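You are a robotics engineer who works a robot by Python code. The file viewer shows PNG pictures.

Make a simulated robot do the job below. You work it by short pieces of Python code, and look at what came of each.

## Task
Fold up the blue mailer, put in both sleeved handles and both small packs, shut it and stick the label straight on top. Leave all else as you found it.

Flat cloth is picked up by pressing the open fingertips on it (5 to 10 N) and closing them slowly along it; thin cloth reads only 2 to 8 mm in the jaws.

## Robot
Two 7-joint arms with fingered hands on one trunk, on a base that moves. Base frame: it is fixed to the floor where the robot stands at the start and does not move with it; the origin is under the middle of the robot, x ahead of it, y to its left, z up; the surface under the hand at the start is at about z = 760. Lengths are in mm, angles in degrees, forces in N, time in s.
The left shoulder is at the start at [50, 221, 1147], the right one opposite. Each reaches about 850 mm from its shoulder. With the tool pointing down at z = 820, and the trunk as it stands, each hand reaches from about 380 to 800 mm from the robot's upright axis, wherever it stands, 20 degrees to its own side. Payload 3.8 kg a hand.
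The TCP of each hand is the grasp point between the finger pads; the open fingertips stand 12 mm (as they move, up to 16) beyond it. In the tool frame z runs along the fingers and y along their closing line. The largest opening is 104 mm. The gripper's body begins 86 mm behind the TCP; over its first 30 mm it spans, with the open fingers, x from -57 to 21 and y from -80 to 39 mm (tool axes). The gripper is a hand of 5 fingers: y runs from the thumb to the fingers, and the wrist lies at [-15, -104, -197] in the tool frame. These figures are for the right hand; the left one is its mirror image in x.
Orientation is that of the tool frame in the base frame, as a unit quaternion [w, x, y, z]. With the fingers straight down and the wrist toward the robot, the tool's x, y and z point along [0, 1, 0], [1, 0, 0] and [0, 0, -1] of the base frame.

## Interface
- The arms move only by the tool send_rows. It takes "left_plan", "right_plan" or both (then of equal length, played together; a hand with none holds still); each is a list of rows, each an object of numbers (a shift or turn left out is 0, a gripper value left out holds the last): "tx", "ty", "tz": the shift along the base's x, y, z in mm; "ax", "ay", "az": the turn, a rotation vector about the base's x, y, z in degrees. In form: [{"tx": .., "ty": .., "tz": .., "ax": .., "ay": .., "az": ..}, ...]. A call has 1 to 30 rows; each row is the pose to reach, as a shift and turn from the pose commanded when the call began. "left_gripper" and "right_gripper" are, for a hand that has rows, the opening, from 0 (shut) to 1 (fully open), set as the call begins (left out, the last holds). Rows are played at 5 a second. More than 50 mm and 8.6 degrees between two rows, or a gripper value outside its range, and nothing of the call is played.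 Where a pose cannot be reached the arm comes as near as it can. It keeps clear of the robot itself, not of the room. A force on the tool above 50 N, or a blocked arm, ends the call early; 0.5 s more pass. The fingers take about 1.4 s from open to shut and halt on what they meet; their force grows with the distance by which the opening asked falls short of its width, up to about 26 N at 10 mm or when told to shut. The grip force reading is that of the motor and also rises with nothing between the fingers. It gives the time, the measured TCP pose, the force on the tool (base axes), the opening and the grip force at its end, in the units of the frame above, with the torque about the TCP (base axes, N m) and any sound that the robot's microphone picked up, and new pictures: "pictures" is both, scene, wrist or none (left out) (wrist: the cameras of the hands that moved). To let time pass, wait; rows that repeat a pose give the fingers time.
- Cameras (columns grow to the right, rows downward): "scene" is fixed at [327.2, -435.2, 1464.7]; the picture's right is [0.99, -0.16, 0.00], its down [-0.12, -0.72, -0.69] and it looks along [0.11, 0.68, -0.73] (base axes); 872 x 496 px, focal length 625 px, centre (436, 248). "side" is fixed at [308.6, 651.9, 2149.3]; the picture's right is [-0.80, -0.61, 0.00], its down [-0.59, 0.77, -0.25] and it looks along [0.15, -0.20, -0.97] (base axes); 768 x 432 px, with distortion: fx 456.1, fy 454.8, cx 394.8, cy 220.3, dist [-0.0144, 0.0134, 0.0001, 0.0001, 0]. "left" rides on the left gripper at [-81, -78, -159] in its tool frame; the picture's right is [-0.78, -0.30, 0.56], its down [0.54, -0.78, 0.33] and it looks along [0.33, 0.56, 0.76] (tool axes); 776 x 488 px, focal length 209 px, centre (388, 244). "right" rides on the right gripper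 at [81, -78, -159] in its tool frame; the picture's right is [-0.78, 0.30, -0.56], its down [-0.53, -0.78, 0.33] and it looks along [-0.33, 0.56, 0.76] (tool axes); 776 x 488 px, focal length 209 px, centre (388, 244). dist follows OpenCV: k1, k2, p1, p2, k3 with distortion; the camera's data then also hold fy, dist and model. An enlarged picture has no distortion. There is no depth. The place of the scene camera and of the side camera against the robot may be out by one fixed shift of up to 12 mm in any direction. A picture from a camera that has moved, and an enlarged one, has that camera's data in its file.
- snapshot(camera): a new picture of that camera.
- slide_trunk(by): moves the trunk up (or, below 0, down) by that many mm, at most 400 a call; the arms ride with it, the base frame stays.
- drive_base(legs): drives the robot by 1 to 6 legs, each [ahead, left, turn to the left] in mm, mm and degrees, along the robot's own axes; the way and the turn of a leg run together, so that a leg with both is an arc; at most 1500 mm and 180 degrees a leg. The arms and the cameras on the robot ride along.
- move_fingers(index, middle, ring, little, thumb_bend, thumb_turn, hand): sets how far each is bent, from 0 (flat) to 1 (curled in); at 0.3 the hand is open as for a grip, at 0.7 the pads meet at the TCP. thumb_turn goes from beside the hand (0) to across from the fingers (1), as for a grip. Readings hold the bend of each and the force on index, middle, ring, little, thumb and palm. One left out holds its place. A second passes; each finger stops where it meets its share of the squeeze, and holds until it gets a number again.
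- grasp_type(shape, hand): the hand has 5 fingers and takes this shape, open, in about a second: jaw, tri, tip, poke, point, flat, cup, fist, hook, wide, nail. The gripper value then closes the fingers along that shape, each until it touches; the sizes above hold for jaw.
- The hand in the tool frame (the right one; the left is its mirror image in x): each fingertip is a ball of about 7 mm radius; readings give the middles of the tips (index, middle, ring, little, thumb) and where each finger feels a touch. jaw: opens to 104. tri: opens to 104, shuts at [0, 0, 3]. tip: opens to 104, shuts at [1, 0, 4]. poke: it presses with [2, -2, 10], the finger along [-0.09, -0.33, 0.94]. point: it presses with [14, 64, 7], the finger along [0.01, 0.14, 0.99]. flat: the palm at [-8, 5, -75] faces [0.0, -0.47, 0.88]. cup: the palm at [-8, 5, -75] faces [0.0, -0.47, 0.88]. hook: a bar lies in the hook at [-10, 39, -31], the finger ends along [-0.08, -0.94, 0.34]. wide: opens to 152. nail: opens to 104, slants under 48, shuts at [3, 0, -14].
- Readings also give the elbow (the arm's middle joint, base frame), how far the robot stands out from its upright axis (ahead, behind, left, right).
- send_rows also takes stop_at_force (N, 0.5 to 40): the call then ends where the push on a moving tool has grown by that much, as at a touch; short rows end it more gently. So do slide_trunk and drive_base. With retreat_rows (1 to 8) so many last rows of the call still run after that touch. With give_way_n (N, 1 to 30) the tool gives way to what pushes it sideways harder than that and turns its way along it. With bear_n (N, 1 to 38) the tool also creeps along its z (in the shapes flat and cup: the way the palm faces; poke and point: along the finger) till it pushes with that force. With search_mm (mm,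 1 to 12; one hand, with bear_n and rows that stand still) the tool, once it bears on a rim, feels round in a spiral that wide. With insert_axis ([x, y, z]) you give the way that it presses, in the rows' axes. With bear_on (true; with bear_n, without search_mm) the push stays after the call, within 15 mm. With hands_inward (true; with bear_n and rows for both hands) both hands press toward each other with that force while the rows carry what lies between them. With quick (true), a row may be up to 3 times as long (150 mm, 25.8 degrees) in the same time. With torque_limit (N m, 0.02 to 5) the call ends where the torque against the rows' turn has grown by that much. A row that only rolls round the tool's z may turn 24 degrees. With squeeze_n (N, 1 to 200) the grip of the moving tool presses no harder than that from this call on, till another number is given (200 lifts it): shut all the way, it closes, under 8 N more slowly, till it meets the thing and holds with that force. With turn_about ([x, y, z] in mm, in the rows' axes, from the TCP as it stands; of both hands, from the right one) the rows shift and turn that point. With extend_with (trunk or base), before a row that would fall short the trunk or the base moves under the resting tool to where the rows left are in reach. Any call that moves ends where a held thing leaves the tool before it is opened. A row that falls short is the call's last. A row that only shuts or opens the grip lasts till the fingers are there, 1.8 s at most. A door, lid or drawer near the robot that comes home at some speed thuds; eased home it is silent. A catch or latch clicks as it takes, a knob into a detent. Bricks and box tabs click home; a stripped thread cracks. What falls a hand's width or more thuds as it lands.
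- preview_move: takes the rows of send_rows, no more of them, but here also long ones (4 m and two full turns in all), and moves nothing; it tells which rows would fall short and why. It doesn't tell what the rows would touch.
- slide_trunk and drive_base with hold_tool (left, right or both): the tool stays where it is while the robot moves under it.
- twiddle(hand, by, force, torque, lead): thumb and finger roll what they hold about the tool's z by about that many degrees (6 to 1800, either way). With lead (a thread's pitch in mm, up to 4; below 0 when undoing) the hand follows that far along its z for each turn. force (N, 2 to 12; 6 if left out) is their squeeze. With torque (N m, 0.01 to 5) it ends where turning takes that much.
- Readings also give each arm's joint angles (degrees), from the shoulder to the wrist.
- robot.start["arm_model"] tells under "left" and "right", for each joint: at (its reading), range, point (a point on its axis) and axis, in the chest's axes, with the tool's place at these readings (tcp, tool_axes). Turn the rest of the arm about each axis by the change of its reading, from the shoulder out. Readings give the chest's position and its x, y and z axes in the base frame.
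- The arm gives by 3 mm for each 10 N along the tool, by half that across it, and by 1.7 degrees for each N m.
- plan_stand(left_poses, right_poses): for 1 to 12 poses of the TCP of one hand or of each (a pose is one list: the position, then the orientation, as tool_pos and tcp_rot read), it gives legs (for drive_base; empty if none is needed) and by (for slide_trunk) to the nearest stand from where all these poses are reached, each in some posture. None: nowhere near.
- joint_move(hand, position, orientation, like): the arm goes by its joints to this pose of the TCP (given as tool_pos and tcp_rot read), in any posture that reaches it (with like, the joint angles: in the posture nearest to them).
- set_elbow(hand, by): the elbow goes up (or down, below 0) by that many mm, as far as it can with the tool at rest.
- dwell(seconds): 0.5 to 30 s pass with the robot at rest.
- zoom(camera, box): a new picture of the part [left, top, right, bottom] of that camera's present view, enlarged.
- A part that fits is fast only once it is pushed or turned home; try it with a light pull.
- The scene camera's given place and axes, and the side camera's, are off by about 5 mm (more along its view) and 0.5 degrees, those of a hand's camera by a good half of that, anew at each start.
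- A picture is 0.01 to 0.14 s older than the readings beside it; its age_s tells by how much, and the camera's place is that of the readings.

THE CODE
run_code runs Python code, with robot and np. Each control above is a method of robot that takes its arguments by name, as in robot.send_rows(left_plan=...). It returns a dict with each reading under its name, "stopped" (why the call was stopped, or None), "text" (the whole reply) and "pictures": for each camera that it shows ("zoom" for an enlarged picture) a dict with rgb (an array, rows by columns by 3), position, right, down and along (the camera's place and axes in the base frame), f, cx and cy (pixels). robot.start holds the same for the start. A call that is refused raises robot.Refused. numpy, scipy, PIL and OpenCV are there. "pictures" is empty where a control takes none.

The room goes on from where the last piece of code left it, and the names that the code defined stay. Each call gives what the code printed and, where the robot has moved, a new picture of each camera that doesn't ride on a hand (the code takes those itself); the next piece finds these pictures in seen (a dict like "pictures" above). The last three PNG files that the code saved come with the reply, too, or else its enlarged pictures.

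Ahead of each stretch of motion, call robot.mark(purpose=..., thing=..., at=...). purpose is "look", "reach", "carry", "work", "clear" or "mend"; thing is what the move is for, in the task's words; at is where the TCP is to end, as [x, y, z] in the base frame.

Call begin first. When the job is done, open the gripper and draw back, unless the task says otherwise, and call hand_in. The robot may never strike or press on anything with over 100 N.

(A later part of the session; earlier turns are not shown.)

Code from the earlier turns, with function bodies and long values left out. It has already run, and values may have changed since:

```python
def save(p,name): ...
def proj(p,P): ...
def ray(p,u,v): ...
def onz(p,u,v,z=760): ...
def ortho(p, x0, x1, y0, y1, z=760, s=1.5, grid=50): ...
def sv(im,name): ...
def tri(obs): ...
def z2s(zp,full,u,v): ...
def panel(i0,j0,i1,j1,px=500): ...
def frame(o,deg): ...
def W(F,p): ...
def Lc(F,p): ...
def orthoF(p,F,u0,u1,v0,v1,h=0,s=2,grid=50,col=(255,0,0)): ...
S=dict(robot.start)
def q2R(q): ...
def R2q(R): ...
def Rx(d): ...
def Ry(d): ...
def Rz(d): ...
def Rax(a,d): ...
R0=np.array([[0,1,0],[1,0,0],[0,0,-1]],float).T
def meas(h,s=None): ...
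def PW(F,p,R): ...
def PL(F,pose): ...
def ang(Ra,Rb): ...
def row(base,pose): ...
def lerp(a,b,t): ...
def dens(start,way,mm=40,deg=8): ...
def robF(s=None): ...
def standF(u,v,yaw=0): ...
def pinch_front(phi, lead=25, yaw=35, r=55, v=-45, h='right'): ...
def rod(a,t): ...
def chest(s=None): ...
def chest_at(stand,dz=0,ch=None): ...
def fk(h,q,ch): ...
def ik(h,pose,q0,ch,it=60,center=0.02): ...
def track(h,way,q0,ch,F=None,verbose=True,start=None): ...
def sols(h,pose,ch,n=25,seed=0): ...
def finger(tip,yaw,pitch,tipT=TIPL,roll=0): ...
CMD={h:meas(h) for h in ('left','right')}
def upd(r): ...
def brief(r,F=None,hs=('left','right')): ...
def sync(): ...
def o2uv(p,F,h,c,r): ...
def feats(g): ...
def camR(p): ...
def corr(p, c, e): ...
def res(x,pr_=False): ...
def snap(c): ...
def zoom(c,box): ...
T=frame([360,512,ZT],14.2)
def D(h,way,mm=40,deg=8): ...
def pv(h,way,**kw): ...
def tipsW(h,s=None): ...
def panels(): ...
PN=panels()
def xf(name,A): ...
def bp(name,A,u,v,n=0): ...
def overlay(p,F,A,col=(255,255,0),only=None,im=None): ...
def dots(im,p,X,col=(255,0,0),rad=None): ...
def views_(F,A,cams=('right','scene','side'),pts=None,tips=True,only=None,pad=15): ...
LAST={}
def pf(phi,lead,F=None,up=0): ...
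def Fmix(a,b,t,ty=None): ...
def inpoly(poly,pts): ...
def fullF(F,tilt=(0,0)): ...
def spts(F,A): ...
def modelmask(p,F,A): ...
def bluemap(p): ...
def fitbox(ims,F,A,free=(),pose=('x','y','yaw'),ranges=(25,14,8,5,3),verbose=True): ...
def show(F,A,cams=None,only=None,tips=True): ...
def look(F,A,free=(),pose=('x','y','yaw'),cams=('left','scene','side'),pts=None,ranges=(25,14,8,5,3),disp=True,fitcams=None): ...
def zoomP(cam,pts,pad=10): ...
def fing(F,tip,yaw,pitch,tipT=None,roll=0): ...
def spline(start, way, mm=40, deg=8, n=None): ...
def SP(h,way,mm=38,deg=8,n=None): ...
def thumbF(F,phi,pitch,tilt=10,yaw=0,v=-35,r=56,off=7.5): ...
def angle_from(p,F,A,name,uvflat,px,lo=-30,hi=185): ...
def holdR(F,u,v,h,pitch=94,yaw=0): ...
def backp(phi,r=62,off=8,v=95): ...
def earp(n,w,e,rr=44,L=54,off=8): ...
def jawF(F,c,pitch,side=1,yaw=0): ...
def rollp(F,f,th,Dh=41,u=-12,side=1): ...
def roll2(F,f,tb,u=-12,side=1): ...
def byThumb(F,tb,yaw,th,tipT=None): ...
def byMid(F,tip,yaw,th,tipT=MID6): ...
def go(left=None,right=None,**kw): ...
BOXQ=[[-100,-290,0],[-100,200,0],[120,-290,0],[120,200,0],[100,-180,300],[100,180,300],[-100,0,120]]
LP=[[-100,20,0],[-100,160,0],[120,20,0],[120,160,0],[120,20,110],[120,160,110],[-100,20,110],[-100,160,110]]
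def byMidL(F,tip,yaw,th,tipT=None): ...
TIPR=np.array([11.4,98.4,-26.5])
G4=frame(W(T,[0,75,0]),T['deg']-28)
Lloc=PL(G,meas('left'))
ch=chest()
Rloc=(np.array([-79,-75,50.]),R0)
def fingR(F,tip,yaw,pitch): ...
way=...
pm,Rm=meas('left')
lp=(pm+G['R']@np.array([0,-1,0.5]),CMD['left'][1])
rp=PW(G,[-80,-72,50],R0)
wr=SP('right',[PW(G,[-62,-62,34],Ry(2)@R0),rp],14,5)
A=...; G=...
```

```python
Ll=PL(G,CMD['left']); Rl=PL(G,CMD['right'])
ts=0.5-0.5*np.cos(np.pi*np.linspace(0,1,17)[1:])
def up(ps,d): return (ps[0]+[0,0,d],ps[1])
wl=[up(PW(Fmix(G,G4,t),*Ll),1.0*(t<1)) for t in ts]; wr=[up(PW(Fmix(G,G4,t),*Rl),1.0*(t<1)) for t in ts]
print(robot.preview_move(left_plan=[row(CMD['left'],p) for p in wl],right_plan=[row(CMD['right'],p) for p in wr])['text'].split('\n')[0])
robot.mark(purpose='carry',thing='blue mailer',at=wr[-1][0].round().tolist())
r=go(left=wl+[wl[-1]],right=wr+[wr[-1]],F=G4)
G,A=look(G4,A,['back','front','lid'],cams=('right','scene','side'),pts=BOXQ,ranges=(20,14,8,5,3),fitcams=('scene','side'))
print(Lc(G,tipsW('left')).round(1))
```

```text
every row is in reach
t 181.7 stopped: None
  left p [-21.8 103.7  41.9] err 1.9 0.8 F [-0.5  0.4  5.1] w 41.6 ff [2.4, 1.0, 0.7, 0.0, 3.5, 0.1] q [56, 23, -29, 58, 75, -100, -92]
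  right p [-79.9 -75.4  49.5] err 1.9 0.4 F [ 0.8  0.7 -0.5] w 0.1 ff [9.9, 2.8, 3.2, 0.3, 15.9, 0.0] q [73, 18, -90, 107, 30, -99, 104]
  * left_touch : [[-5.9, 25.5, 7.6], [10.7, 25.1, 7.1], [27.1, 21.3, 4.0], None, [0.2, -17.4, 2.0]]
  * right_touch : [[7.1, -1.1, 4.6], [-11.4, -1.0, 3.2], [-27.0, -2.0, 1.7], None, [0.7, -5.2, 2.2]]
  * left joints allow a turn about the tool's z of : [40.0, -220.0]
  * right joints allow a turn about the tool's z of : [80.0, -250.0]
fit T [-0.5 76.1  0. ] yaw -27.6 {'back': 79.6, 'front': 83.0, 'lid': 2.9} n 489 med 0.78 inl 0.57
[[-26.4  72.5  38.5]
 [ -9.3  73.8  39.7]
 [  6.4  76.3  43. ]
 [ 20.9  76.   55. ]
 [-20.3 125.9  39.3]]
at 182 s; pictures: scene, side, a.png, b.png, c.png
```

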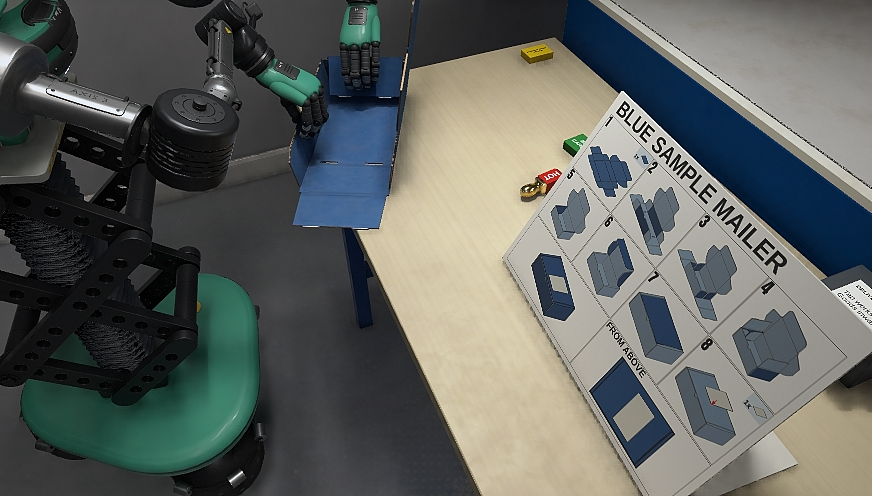

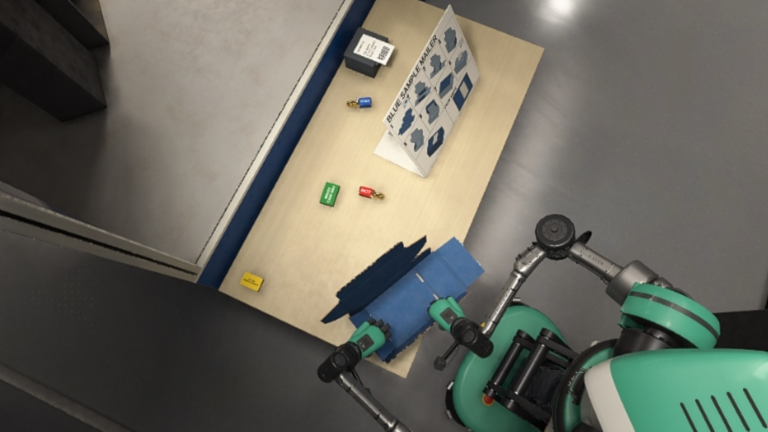

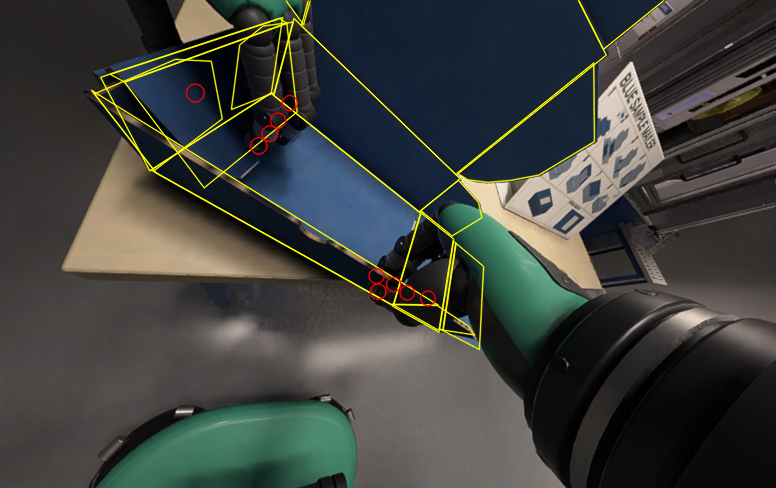

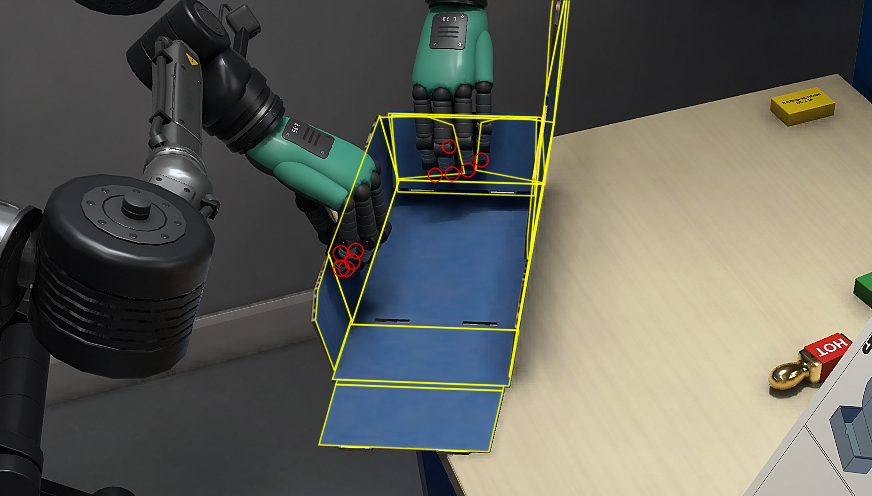

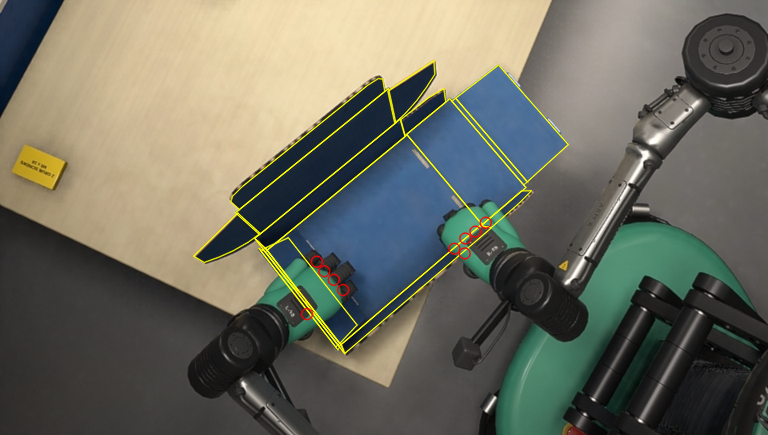

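```python
lp=up(CMD['left'],-2.5)
p0,Rr=CMD['right']
way=[(p0+G['R']@np.array([-2,-2,22]),Rr),PW(G,[-92,-100,102],Rz(12)@Ry(-3)@R0),PW(G,[-118,-205,100],Rz(55)@Ry(-8)@R0)]
wr=[CMD['right']]+SP('right',way,36,8.4)
robot.mark(purpose='reach',thing='front right ear of the blue mailer',at=fingR(G,earp('eFR',83,0,off=14),84,12)[0].round().tolist())
r=go(left=[lp]*len(wr),right=wr,right_gripper=0.4,F=G)
r=upd(robot.grasp_type(shape='point',hand='right')); r=upd(robot.move_fingers(index=0.0,hand='right'))
way=[fingR(G,[-112,-172,75],75,14),fingR(G,earp('eFR',83,0,off=15,L=52),84,13)]
r=go(right=SP('right',way,30,7),F=G); print(S['right_fingertips'],Lc(G,tipsW('right'))[0].round(1))
G,A=look(G,A,['front'],cams=('right','scene','side'),pts=BOXQ,ranges=(8,5,3),fitcams=('scene','side'))
```

```text
t 184.6 stopped: None
  left p [-19.3 105.   39. ] err 2.3 0.6 F [-1.4 -0.3  6.5] w 39.7 ff [2.7, 1.5, 0.7, 0.0, 3.3, 0.1] q [57, 22, -29, 56, 75, -100, -93]
  right p [-116.8 -207.4   99.8] err 2.7 0.5 F [ 0.3  0.3 -0.5] w 40.7 ff [0.0, 0.0, 0.1, 0.0, 0.0, 0.0] q [82, 69, -99, 144, 31, -49, 55]
  * left_touch : [[-6.4, 24.6, 6.4], [11.1, 24.3, 6.7], [28.3, 21.8, 3.1], None, [-0.2, -15.8, 3.7]]
  * left joints allow a turn about the tool's z of : [40.0, -220.0]
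  * right joints allow a turn about the tool's z of : [0.0, -230.0]
t 189.3 stopped: None
  left p [-18.9 103.6  39.9] err 1.0 0.6 F [-0.7  1.9  4.7] w 39.7 ff [2.5, 1.5, 0.3, 0.0, 3.6, 0.0] q [57, 22, -29, 55, 75, -100, -93]
  right p [ -91.9 -261.5   -8.3] err 4.0 0.5 F [-0.6  0.7 -0.3] w 52.2 ff [0.1, 0.0, 0.0, 0.0, 0.0, 0.0] q [83, 73, -118, 119, 120, -11, -64]
  * left_touch : [[-5.8, 24.1, 7.3], [10.3, 23.4, 7.6], [27.9, 22.1, 3.1], None, [-0.2, -16.1, 2.5]]
  * right joints allow a turn about the tool's z of : [0.0, -210.0]
[[12.1, 97.9, -26.8], [-9.7, -7.1, -57.9], [-24.8, -10.1, -61.3], [-36.8, -9.7, -66.4], [18.2, 31.3, -27.0]] [ -94.5 -172.7   42.3]
fit T [-1.  75.9  0. ] yaw -28.1 {'front': 82.9} n 474 med 0.85 inl 0.59
at 189 s; pictures: scene, side, a.png, b.png, c.png
```

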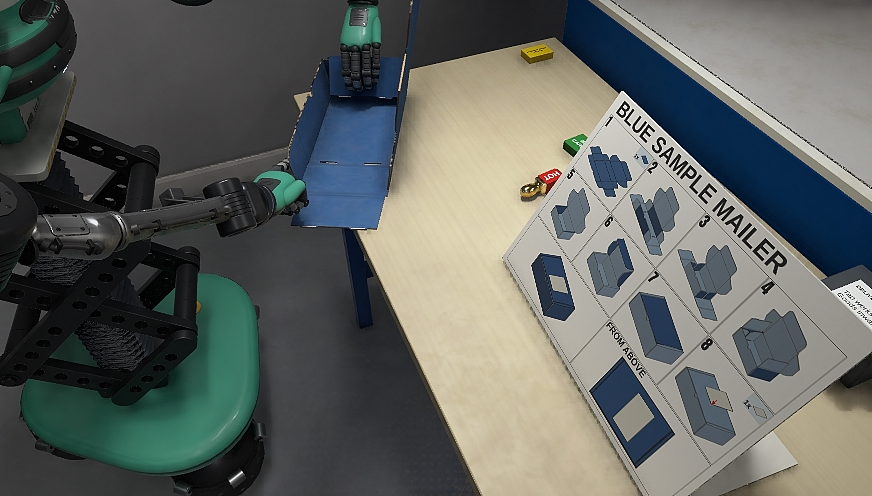

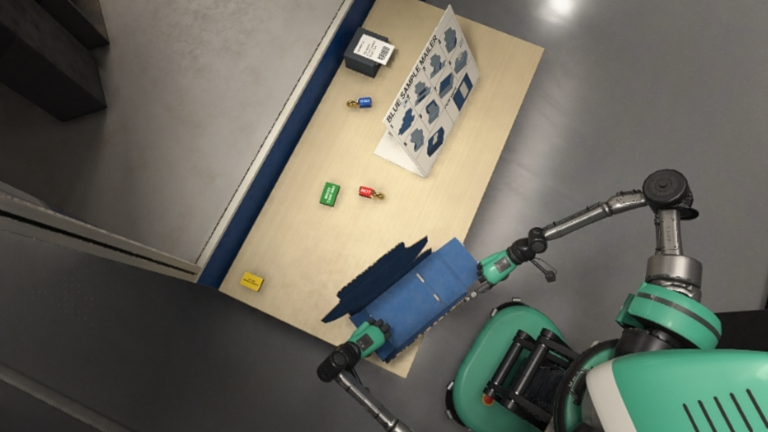

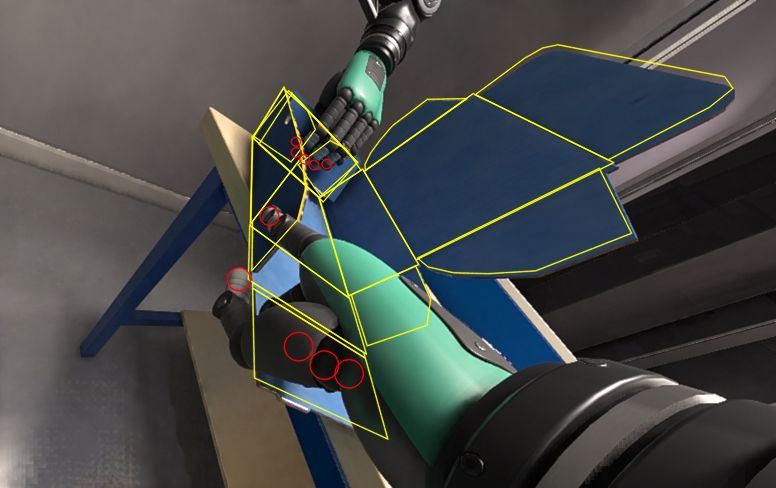

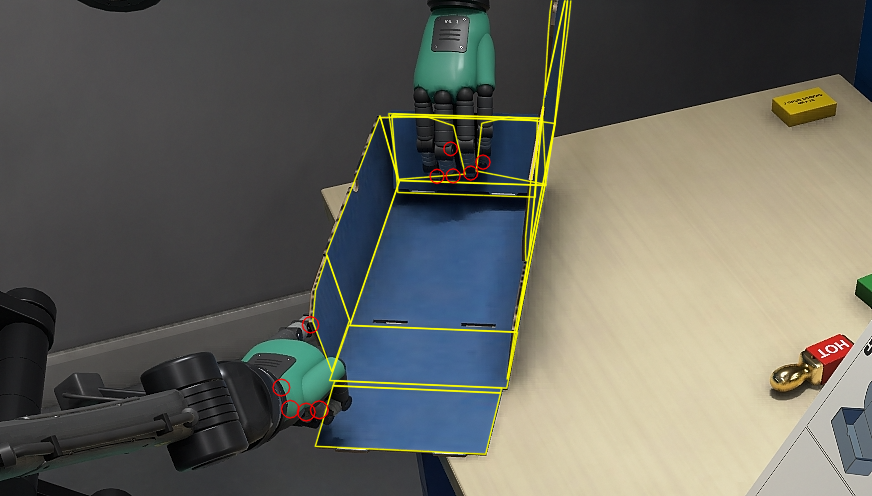

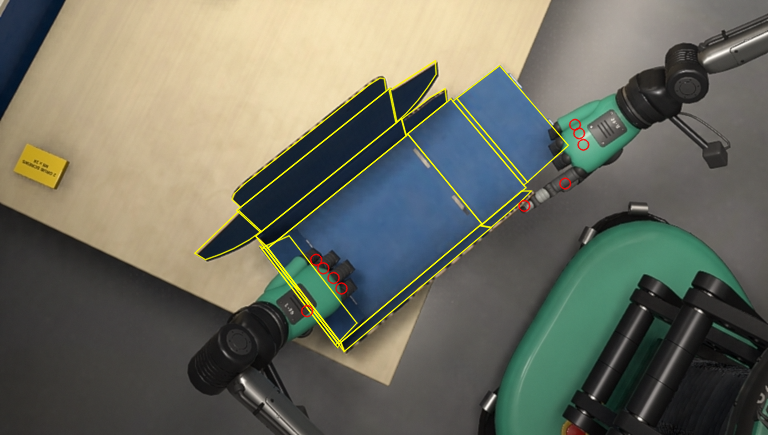

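```python
import inspect
for c in ('scene','side','right','left'):
    LAST[c]=zoomP(c,W(G,BOXQ),15) if c in('scene','side') else snap(c)
show(G,A,('scene','side','right'))
for h in ('left','right'):
    p,R=PL(G,meas(h)); print(h,p.round(1)); print(R.round(2)); print(Lc(G,tipsW(h)).round(0)); print(S[h+'_joint angles'], Lc(G,np.array(S[h+'_elbow'])).round())
print(PN)
print(S.keys())
```

```text
left [-19.4 103.9  39.9]
[[ 1.    0.   -0.  ]
 [ 0.   -1.   -0.03]
 [-0.    0.03 -1.  ]]
[[-25.  74.  37.]
 [ -9.  74.  38.]
 [  9.  77.  40.]
 [ 22.  77.  53.]
 [-20. 125.  38.]]
[56.9, 22.3, -29.4, 55.3, 75.1, -99.8, -93.2] [-329.  149.  227.]
right [ -89.5 -261.9   -8.3]
[[-1.    0.1   0.02]
 [ 0.1   0.96  0.25]
 [ 0.    0.25 -0.97]]
[[ -93. -173.   42.]
 [ -82. -284.   46.]
 [ -67. -289.   48.]
 [ -55. -291.   53.]
 [-105. -237.   26.]]
[83.4, 73.0, -117.5, 118.6, 119.9, -11.2, -63.6] [-194. -662.  346.]
{'floor': (None, None, None, [(-76.5, -121), (-76.5, 121), (76.5, 121), (76.5, -121)]), 'front': ('floor', (-76.5, 0), (0, 1), [(-76.5, -117.6), (-76.5, 117.6), (-153, 117.6), (-153, -117.6)]), 'back': ('floor', (76.5, 0), (0, -1), [(76.5, -117.6), (76.5, 117.6), (154, 117.6), (154, -117.6)]), 'lid': ('back', (154, 0), (0, -1), [(154, -110), (154, 110), (303.5, 110), (303.5, -110)]), 'tuck': ('lid', (303.5, 0), (0, -1), [(303.5, -104.5), (303.5, 104.5), (355, 104.5), (369, 99), (375, 85), (375, -85), (369, -99), (355, -104.5)]), 'eFL': ('front', (0, 117.6), (1, 0), [(-80, 117.6), (-80, 189.5), (-135.5, 189.5), (-148, 164), (-151, 117.6)]), 'eBL': ('back', (0, 117.6), (1, 0), [(80, 117.6), (80, 189.5), (135.5, 189.5), (148, 164), (151, 117.6)]), 'wingL': ('lid', (0, 108.5), (1, 0), [(156, 108.5), (160, 126), (175, 146), (195, 162), (220, 177), (272.5, 177), (296, 108.5)]), 'outL':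 ('floor', (0, 121), (1, 0), [(-77.5, 121), (-77.5, 197.5), (77.5, 197.5), (77.5, 121)]), 'topL': ('outL', (0, 197.5), (1, 0), [(-73, 197.5), (-73, 204), (73, 204), (73, 197.5)]), 'inL': ('topL', (0, 204), (1, 0), [(-73, 204), (-70.7, 279.4), (70.7, 279.4), (73, 204)]), 'eFR': ('front', (0, -117.6), (-1, 0), [(-80, -117.6), (-80, -189.5), (-135.5, -189.5), (-148, -164), (-151, -117.6)]), 'eBR': ('back', (0, -117.6), (-1, 0), [(80, -117.6), (80, -189.5), (135.5, -189.5), (148, -164), (151, -117.6)]), 'wingR': ('lid', (0, -108.5), (-1, 0), [(156, -108.5), (160, -126), (175, -146), (195, -162), (220, -177), (272.5, -177), (296, -108.5)]), 'outR': ('floor', (0, -121), (-1, 0), [(-77.5, -121), (-77.5, -197.5), (77.5, -197.5), (77.5, -121)]), 'topR': ('outR', (0, -197.5), (-1, 0), [(-73, -197.5), (-73, -204), (73, -204), (73, -197.5)]), 'inR': ('topR', (0, -204), (-1, 0), [(-73, -204), (-70.7, -279.4), (70.7, -279.4), (73, -204)])}
dict_keys(['stopped', 'text', 'time_s', 'left_tool_pos', 'left_tcp_rot', 'left_force', 'left_ft_torque', 'left_width', 'left_grip_force', 'left_shape', 'left_bend', 'left_finger forces', 'left_fingertips', 'left_joint angles', 'left_elbow', 'right_tool_pos', 'right_tcp_rot', 'right_force', 'right_ft_torque', 'right_width', 'right_grip_force', 'right_shape', 'right_bend', 'right_finger forces', 'right_fingertips', 'right_joint angles', 'right_elbow', 'trunk travel left (down, up)', 'robot x, y, heading', 'stands out', 'chest position', 'chest axes', 'pictures', 'arm_model', "right joints allow a turn about the tool's z of", 'left_mean force', 'right_mean force', 'right_touch', "left joints allow a turn about the tool's z of", 'left_touch', 'stopped in row 2 (right hand)', 'stopped in row 6 (left hand)', 'stopped in row 3 (left hand)'])
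at 189 s; pictures: a.png, b.png, c.png
```

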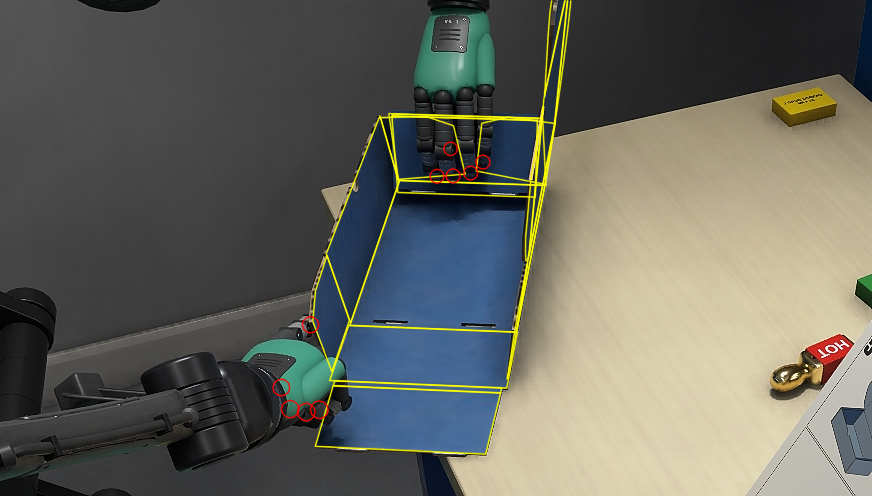

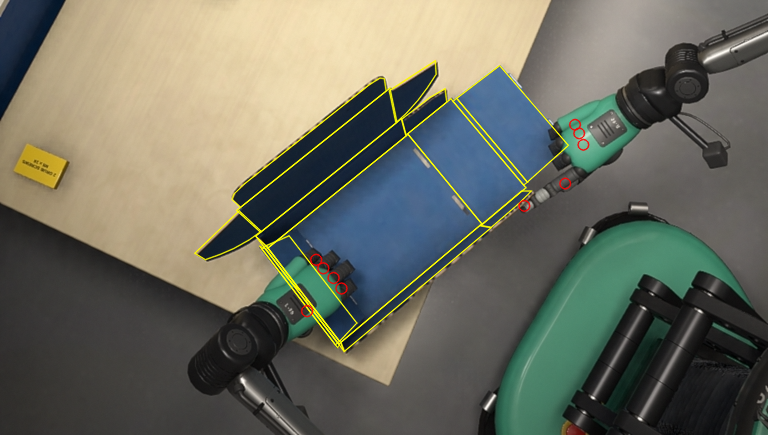

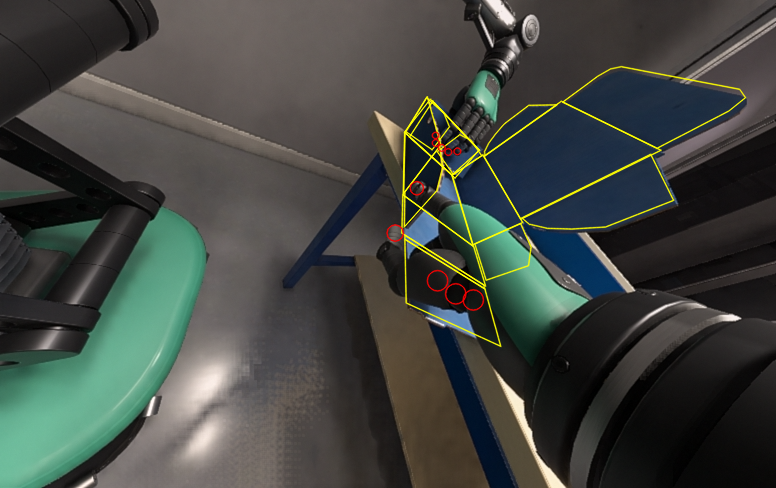

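```python
z=zoomP('scene',W(G,np.array([[-100,140,0],[100,140,0],[-100,140,100],[100,140,100],[-100,20,0],[100,20,0]])),8); sv(z['rgb'],'a.png')
z=zoomP('side',W(G,np.array([[-110,150,0],[110,150,0],[-110,-300,0],[110,-300,0],[110,150,200]])),8); sv(z['rgb'],'b.png')
sv(snap('left')['rgb'],'c.png')
print(S['left_force'],S['left_finger forces'])
for e in (0,30,60,90,120,150,168):
    print(e,earp('eFR',83,e,L=50).round(), earp('eBR',80,e,L=50).round())
```

```text
[-0.2, 2.0, 4.7] [2.5, 1.5, 0.3, 0.0, 3.6, 0.0]
0 [ -90. -168.   44.] [  92. -168.   43.]
30 [ -64. -165.   47.] [  66. -165.   47.]
60 [ -43. -150.   49.] [  45. -150.   51.]
90 [ -32. -126.   51.] [  35. -126.   53.]
120 [ -35. -100.   50.] [  38. -100.   53.]
150 [-50. -78.  49.] [ 53. -78.  50.]
168 [-64. -70.  47.] [ 66. -70.  47.]
at 189 s; pictures: a.png, b.png, c.png
```

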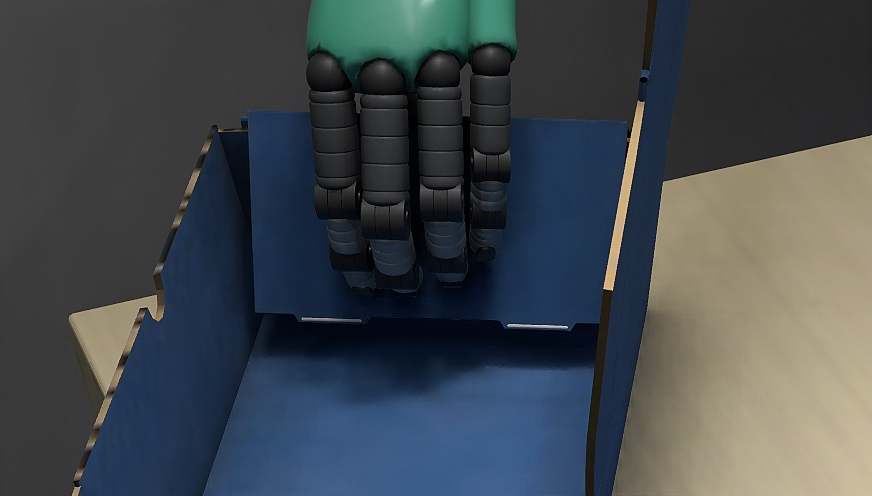

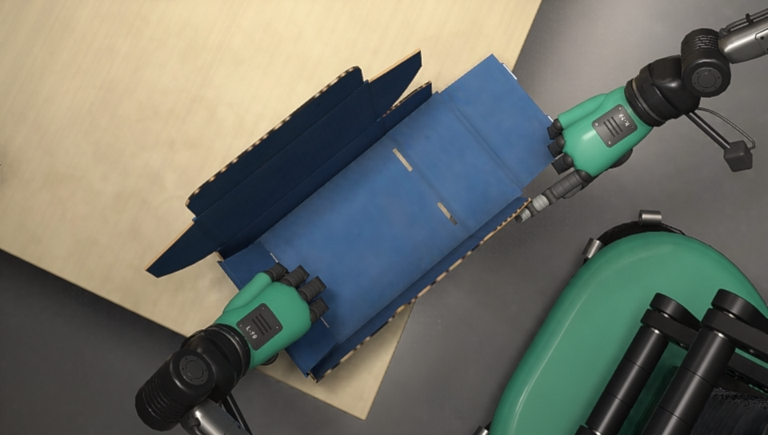

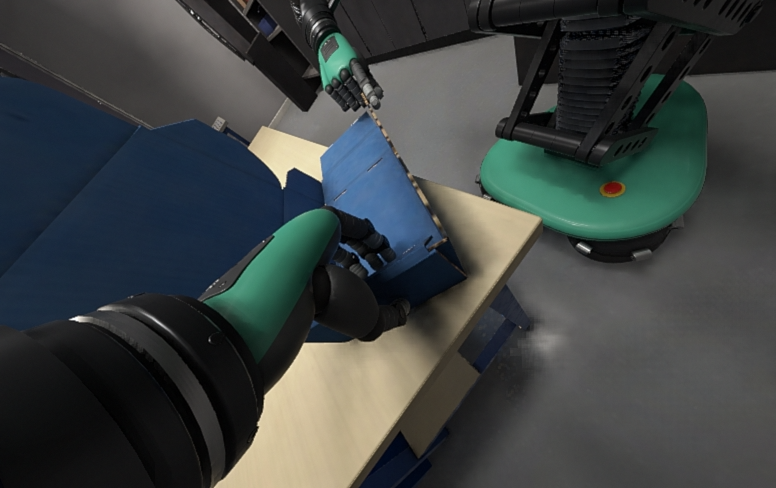

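```python
wF=[fingR(G,earp('eFR',85,e,L=50),y,p) for e,y,p in ((8,84,13),(35,85,14),(62,87,15),(90,89,16),(118,92,17),(145,95,18),(168,97,18))]
wF_out=[fingR(G,earp('eFR',84,140,L=50),95,18),fingR(G,[-24,-112,51],92,17),fingR(G,[-5,-160,51],90,16),fingR(G,[35,-203,50],90,15),fingR(G,[80,-212,47],91,14),fingR(G,[103,-198,45],92,13),fingR(G,[103,-174,44],92,13)]
wB=[fingR(G,earp('eBR',84,e,L=50),y,p) for e,y,p in ((8,92,13),(35,90,14),(62,88,15),(90,85,16),(118,82,17),(145,79,18),(167,77,18))]
for w in wF+wF_out+wB:
    p,R=PL(G,w); print((p+R@TIPR).round(), 'thumb',(p+R@np.array(S['right_fingertips'][4])).round(),'little',(p+R@np.array(S['right_fingertips'][3])).round())
o,wst=track('right',wF+wF_out+wB,S['right_joint angles'],chest(),G)
```

```text
[ -81. -168.   45.] thumb [ -95. -232.   28.] little [ -45. -287.   55.]
[ -58. -163.   47.] thumb [ -71. -228.   31.] little [ -20. -281.   59.]
[ -40. -148.   48.] thumb [ -50. -213.   34.] little [   2. -265.   63.]
[ -31. -126.   49.] thumb [ -38. -191.   36.] little [  16. -240.   66.]
[ -33. -101.   49.] thumb [ -37. -167.   37.] little [  20. -213.   68.]
[-45. -81.  48.] thumb [ -46. -148.   37.] little [  13. -190.   68.]
[-62. -70.  46.] thumb [ -61. -137.   35.] little [  -1. -177.   67.]
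[-43. -84.  49.] thumb [ -44. -151.   38.] little [  15. -193.   69.]
[ -24. -112.   51.] thumb [ -28. -178.   39.] little [  28. -224.   70.]
[  -5. -160.   51.] thumb [ -12. -226.   38.] little [  43. -274.   68.]
[  35. -203.   50.] thumb [  28. -268.   35.] little [  83. -317.   65.]
[  80. -212.   47.] thumb [  74. -277.   31.] little [ 130. -326.   60.]
[ 103. -198.   45.] thumb [  98. -263.   28.] little [ 155. -311.   56.]
[ 103. -174.   44.] thumb [  98. -239.   27.] little [ 155. -287.   55.]
[  82. -168.   45.] thumb [  78. -233.   28.] little [ 134. -281.   55.]
[  59. -163.   47.] thumb [  52. -228.   31.] little [ 107. -278.   60.]
[  41. -148.   49.] thumb [  32. -213.   34.] little [  85. -264.   64.]
[  31. -126.   50.] thumb [  19. -190.   37.] little [  69. -243.   67.]
[  33. -101.   50.] thumb [  18. -166.   37.] little [  65. -221.   68.]
[ 46. -81.  48.] thumb [  27. -145.   37.] little [  72. -202.   69.]
[ 62. -71.  47.] thumb [  41. -134.   36.] little [  84. -192.   67.]
[  76   72 -109  117  116  -13  -60] err 0 0 worst 0 elbow [-194. -661.  336.] wrist [ -80. -410.  157.]
[  72   70 -100  113  115  -19  -58] err 0 0 worst 0 elbow [-188. -654.  327.] wrist [ -53. -403.  163.]
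[ 69  66 -94 108 113 -24 -57] err 0 0 worst 0 elbow [-176. -639.  316.] wrist [ -26. -385.  169.]
[ 68  61 -90 103 110 -28 -54] err 0 0 worst 0 elbow [-163. -620.  304.] wrist [  -8. -360.  174.]
[ 67  56 -87 100 107 -33 -52] err 0 0 worst 0 elbow [-151. -600.  293.] wrist [   2. -332.  178.]
[ 67  52 -85  99 103 -36 -50] err 0 0 worst 0 elbow [-144. -584.  284.] wrist [   1. -308.  181.]
[ 65  50 -83 100 100 -37 -49] err 0 0 worst 0 elbow [-144. -579.  276.] wrist [  -8. -295.  179.]
[ 63  52 -80  99 101 -38 -50] err 0 0 worst 0 elbow [-150. -587.  275.] wrist [   3. -311.  182.]
[ 59  56 -76  99 104 -38 -53] err 0 0 worst 0 elbow [-163. -605.  276.] wrist [  10. -343.  180.]
[ 52  61 -68  98 110 -40 -62] err 0 0 worst 0 elbow [-185. -630.  277.] wrist [  21. -394.  176.]
[ 47  60 -59  88 116 -49 -73] err 0 0 worst 0 elbow [-190. -629.  267.] wrist [  61. -439.  171.]
[ 48  51 -52  73 115 -59 -80] err 0 0 worst 0 elbow [-174. -595.  245.] wrist [ 111. -450.  164.]
[ 51  44 -49  62 112 -63 -83] err 0 0 worst 0 elbow [-158. -560.  235.] wrist [ 138. -437.  157.]
[ 51  40 -48  62 109 -63 -81] err 0 0 worst 0 elbow [-155. -546.  229.] wrist [ 138. -413.  156.]
[ 47  43 -46  69 107 -61 -77] err 0 0 worst 0 elbow [-167. -561.  223.] wrist [ 117. -407.  157.]
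[ 42  47 -46  80 104 -56 -70] err 0 0 worst 0 elbow [-182. -583.  222.] wrist [  85. -401.  164.]
[ 40  49 -46  88  99 -52 -61] err 0 0 worst 0 elbow [-190. -593.  223.] wrist [  59. -385.  170.]
[ 40  49 -48  93  92 -48 -51] err 0 0 worst 0 elbow [-191. -593.  222.] wrist [  37. -361.  175.]
[ 42  47 -51  95  84 -46 -41] err 0 0 worst 0 elbow [-185. -582.  218.] wrist [  27. -334.  179.]
[ 44  44 -52  93  78 -46 -34] err 0 0 worst 0 elbow [-178. -566.  214.] wrist [  28. -312.  181.]
[ 45  41 -52  90  76 -45 -32] err 0 0 worst 0 elbow [-172. -553.  211.] wrist [  36. -300.  180.]
at 189 s; pictures: none, as the robot has not moved
```

```python
robot.mark(purpose='work',thing='front right ear of the blue mailer',at=[float(x) for x in wF[-1][0]])
r=go(right=D('right',wF,30,8),F=G)
robot.mark(purpose='reach',thing='back right ear of the blue mailer',at=[float(x) for x in wF_out[-1][0]])
if not r.get('stopped'):
    r=go(right=SP('right',wF_out,38,8),F=G)
A['eFR']=85
G2,A2=look(G,A,free=('front','back','eFR','eBR','lid'),cams=('right','scene','side'),pts=BOXQ,fitcams=('scene','side'))
print(Lc(T,G2['o']),G2['deg']-T['deg'],A2)
```

```text
t 191.2 stopped: None
  left p [-20.5 110.8  39.1] err 7.2 1.5 F [ 2.3 16.   5.3] w 55.0 ff [0.6, 0.0, 0.0, 0.0, 17.3, 0.0] q [57, 23, -29, 56, 75, -100, -93]
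  right p [ -39.8 -167.7    4.7] err 7.3 1.3 F [ -2.6 -15.7   1.2] w 53.2 ff [9.6, 8.0, 13.7, 0.0, 0.0, 0.1] q [88, 50, -111, 101, 124, -25, -62]
  * left_touch : [[-6.7, 21.4, 7.6], None, None, None, [3.8, -37.7, 3.5]]
  * right_touch : [[12.7, 87.0, -39.8], [-17.5, 27.0, -42.5], [-22.2, 23.2, -43.3], None, None]
  * right joints allow a turn about the tool's z of : [20.0, -150.0]
t 193.1 stopped: None
  left p [-20.5 105.2  37.7] err 3.6 0.6 F [-0.2  1.5  1.5] w 40.1 ff [3.3, 0.1, 0.1, 0.0, 4.2, 0.0] q [57, 23, -29, 56, 75, -100, -92]
  right p [ 116.8 -263.4   -5.9] err 2.1 0.5 F [ 0.1 -0.8  0.3] w 50.3 ff [0.1, 0.0, 0.0, 0.0, 0.0, 0.0] q [74, 48, -91, 63, 142, -51, -91]
  * left_touch : [[-6.7, 24.9, 7.3], None, None, None, [2.4, -19.6, 2.8]]
  * right joints allow a turn about the tool's z of : [40.0, -40.0]
fit T [ 3.7 87.5  0. ] yaw -21.3 {'front': 101.5, 'back': 71.1, 'eFR': 85.0, 'eBR': -1527.5, 'lid': 16.6} n 129 med 0.8 inl 0.64
[ 3.74924471 87.47387767  0.        ] -21.312034457988254 {'front': np.float64(101.50218383834462), 'back': np.float64(71.14723151602985), 'lid': np.float64(16.63783038974627), 'eBL': 90, 'eFL': 90, 'outL': 90, 'topL': 79, 'inL': 79, 'tuck': 2, 'eFR': np.float64(85.0), 'eBR': np.float64(-1527.5036387496887)}
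at 193 s; pictures: scene, side, a.png, b.png, c.png
```

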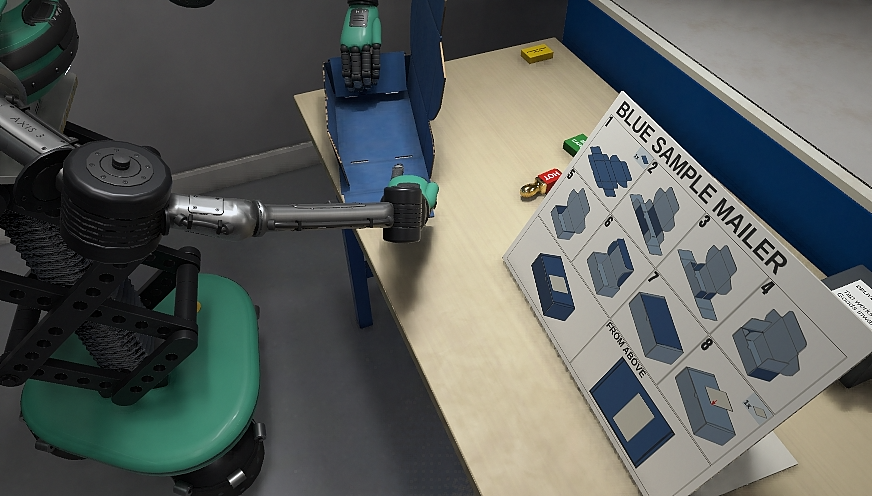

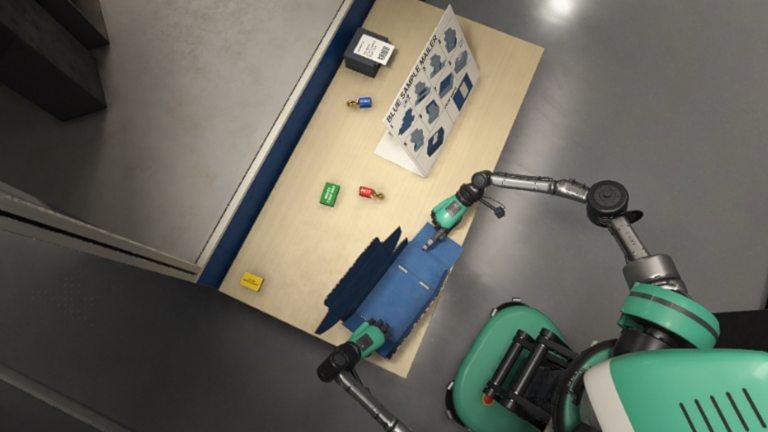

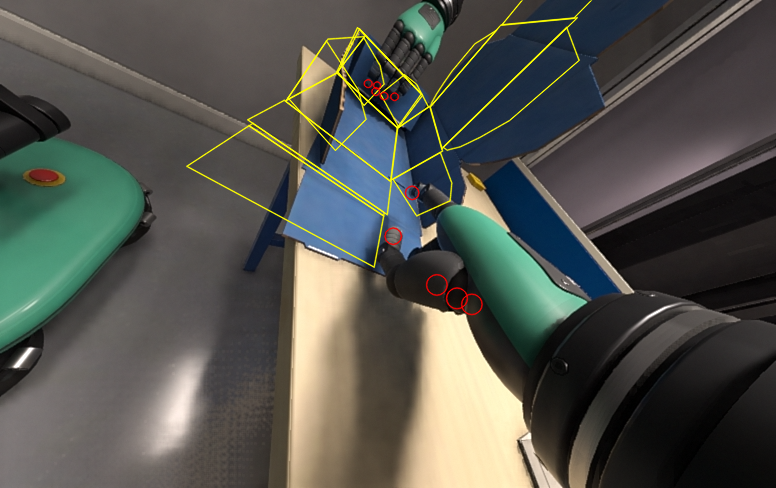

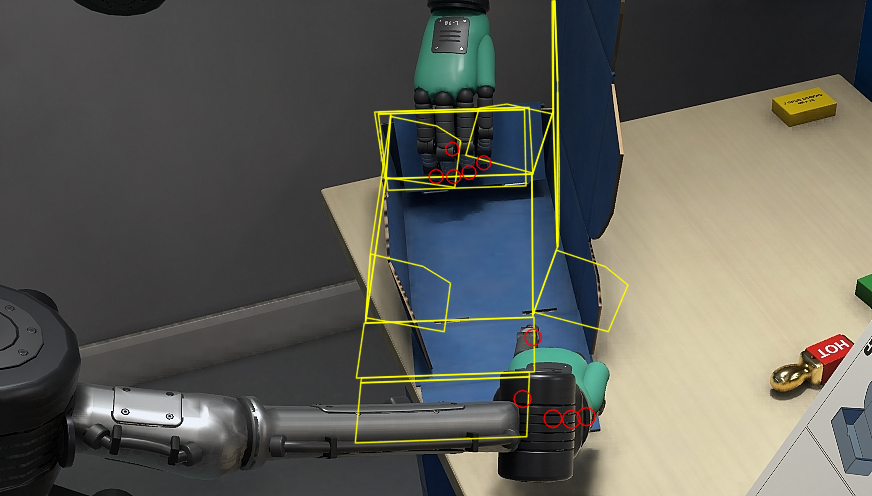

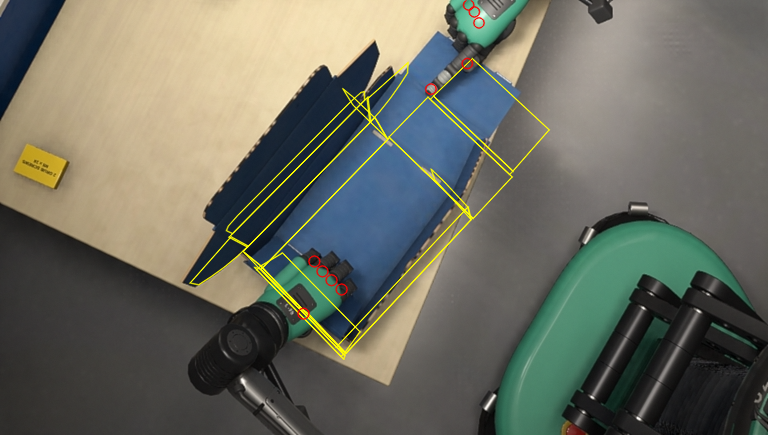

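```python
sv(LAST['scene']['rgb'],'a.png'); sv(LAST['side']['rgb'],'b.png')
z=zoomP('side',W(T,np.array([[-120,240,0],[200,240,0],[-120,-260,0],[200,-260,0]])),5)
sv(orthoF(z,T,-130,220,-260,260,0,s=2),'c.png')
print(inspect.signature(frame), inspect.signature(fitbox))
```

```text
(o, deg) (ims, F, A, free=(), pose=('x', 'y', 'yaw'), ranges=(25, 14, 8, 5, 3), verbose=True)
at 193 s; pictures: a.png, b.png, c.png
```

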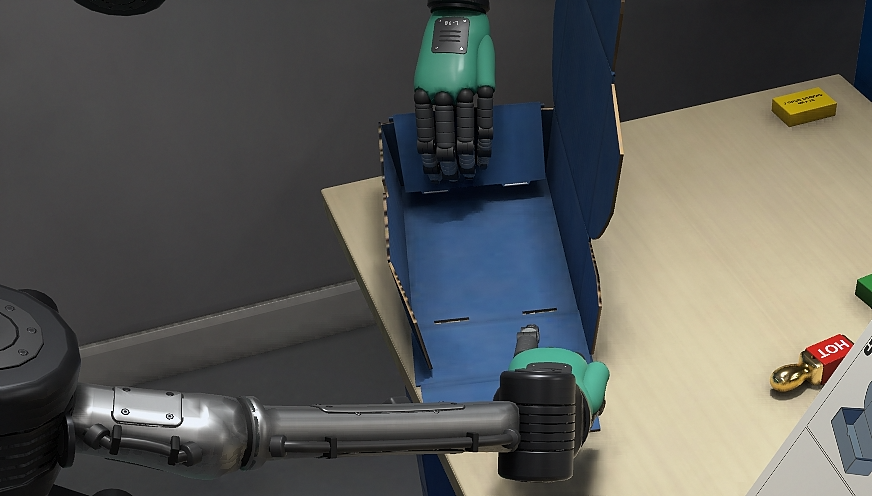

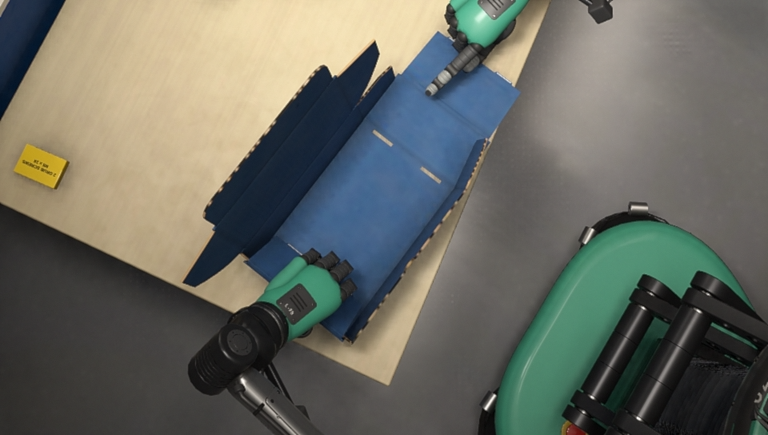

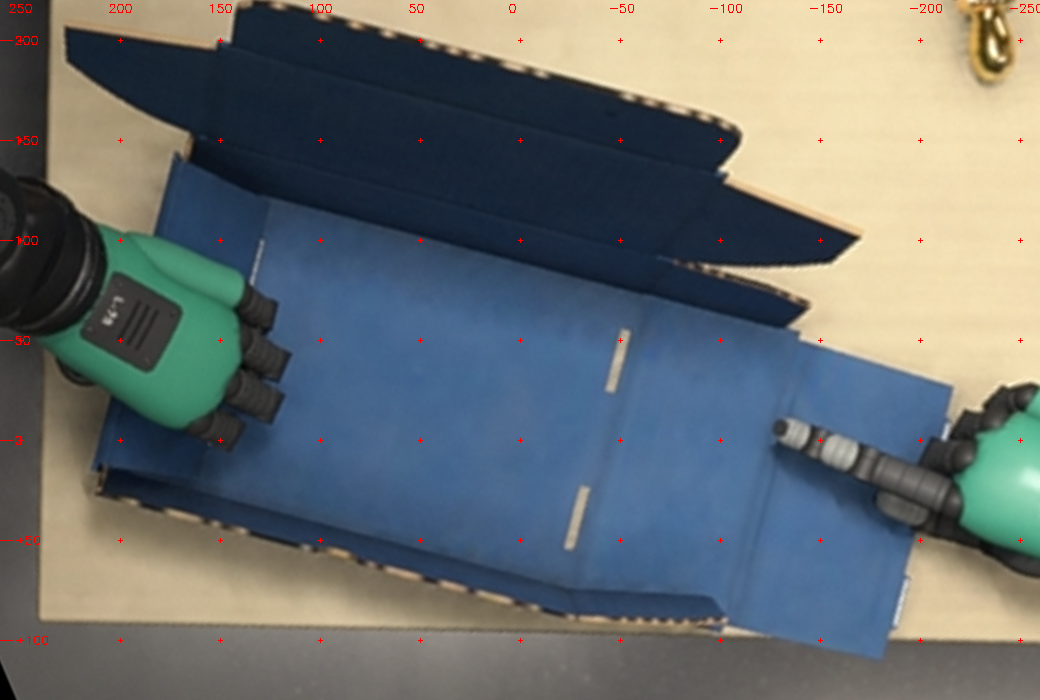

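```python
G0=G
G=frame(W(T,np.array([29,71.6,0])),T['deg']-14.5)
A.update(eFR=12,eBR=0.1,front=83,back=80,topL=50,inL=90)
G,A=look(G,A,free=('front','back','eFR','eBR','lid'),cams=('right','scene','side'),pts=BOXQ,ranges=(10,6,4,3),fitcams=('scene','side'))
for h in ('left','right'):
    p,R=PL(G,meas(h)); print(h,p.round(1)); print(Lc(G,tipsW(h)).round(0))
print(S['left_bend'],S['right_bend'],S['left_width'])
print([ (j['range']) for j in robot.start['arm_model']['left']['joints']] if 'joints' in robot.start['arm_model']['left'] else robot.start['arm_model']['left'].keys())
```

```text
fit T [29.3 72.8  0. ] yaw -14.7 {'front': 83.3, 'back': 81.6, 'eFR': 11.7, 'eBR': 0.5, 'lid': 0.2} n 373 med 0.77 inl 0.61
left [-25.8 102.3  37.7]
[[-38.  74.  36.]
 [-21.  73.  35.]
 [ -5.  72.  39.]
 [ 10.  68.  50.]
 [-18. 127.  34.]]
right [  22.9 -287.9   -5.9]
[[  27. -201.   42.]
 [  29. -311.   49.]
 [  43. -319.   53.]
 [  54. -321.   56.]
 [  10. -262.   28.]]
[0.53, 0.55, 0.56, 0.57, 0.56, 1.0] [0.0, 1.0, 1.0, 0.99, 1.0, 0.87] 40.1
dict_keys(['at', 'range', 'point', 'axis', 'slides', 'tcp', 'tool_axes'])
at 193 s; pictures: a.png, b.png, c.png
```

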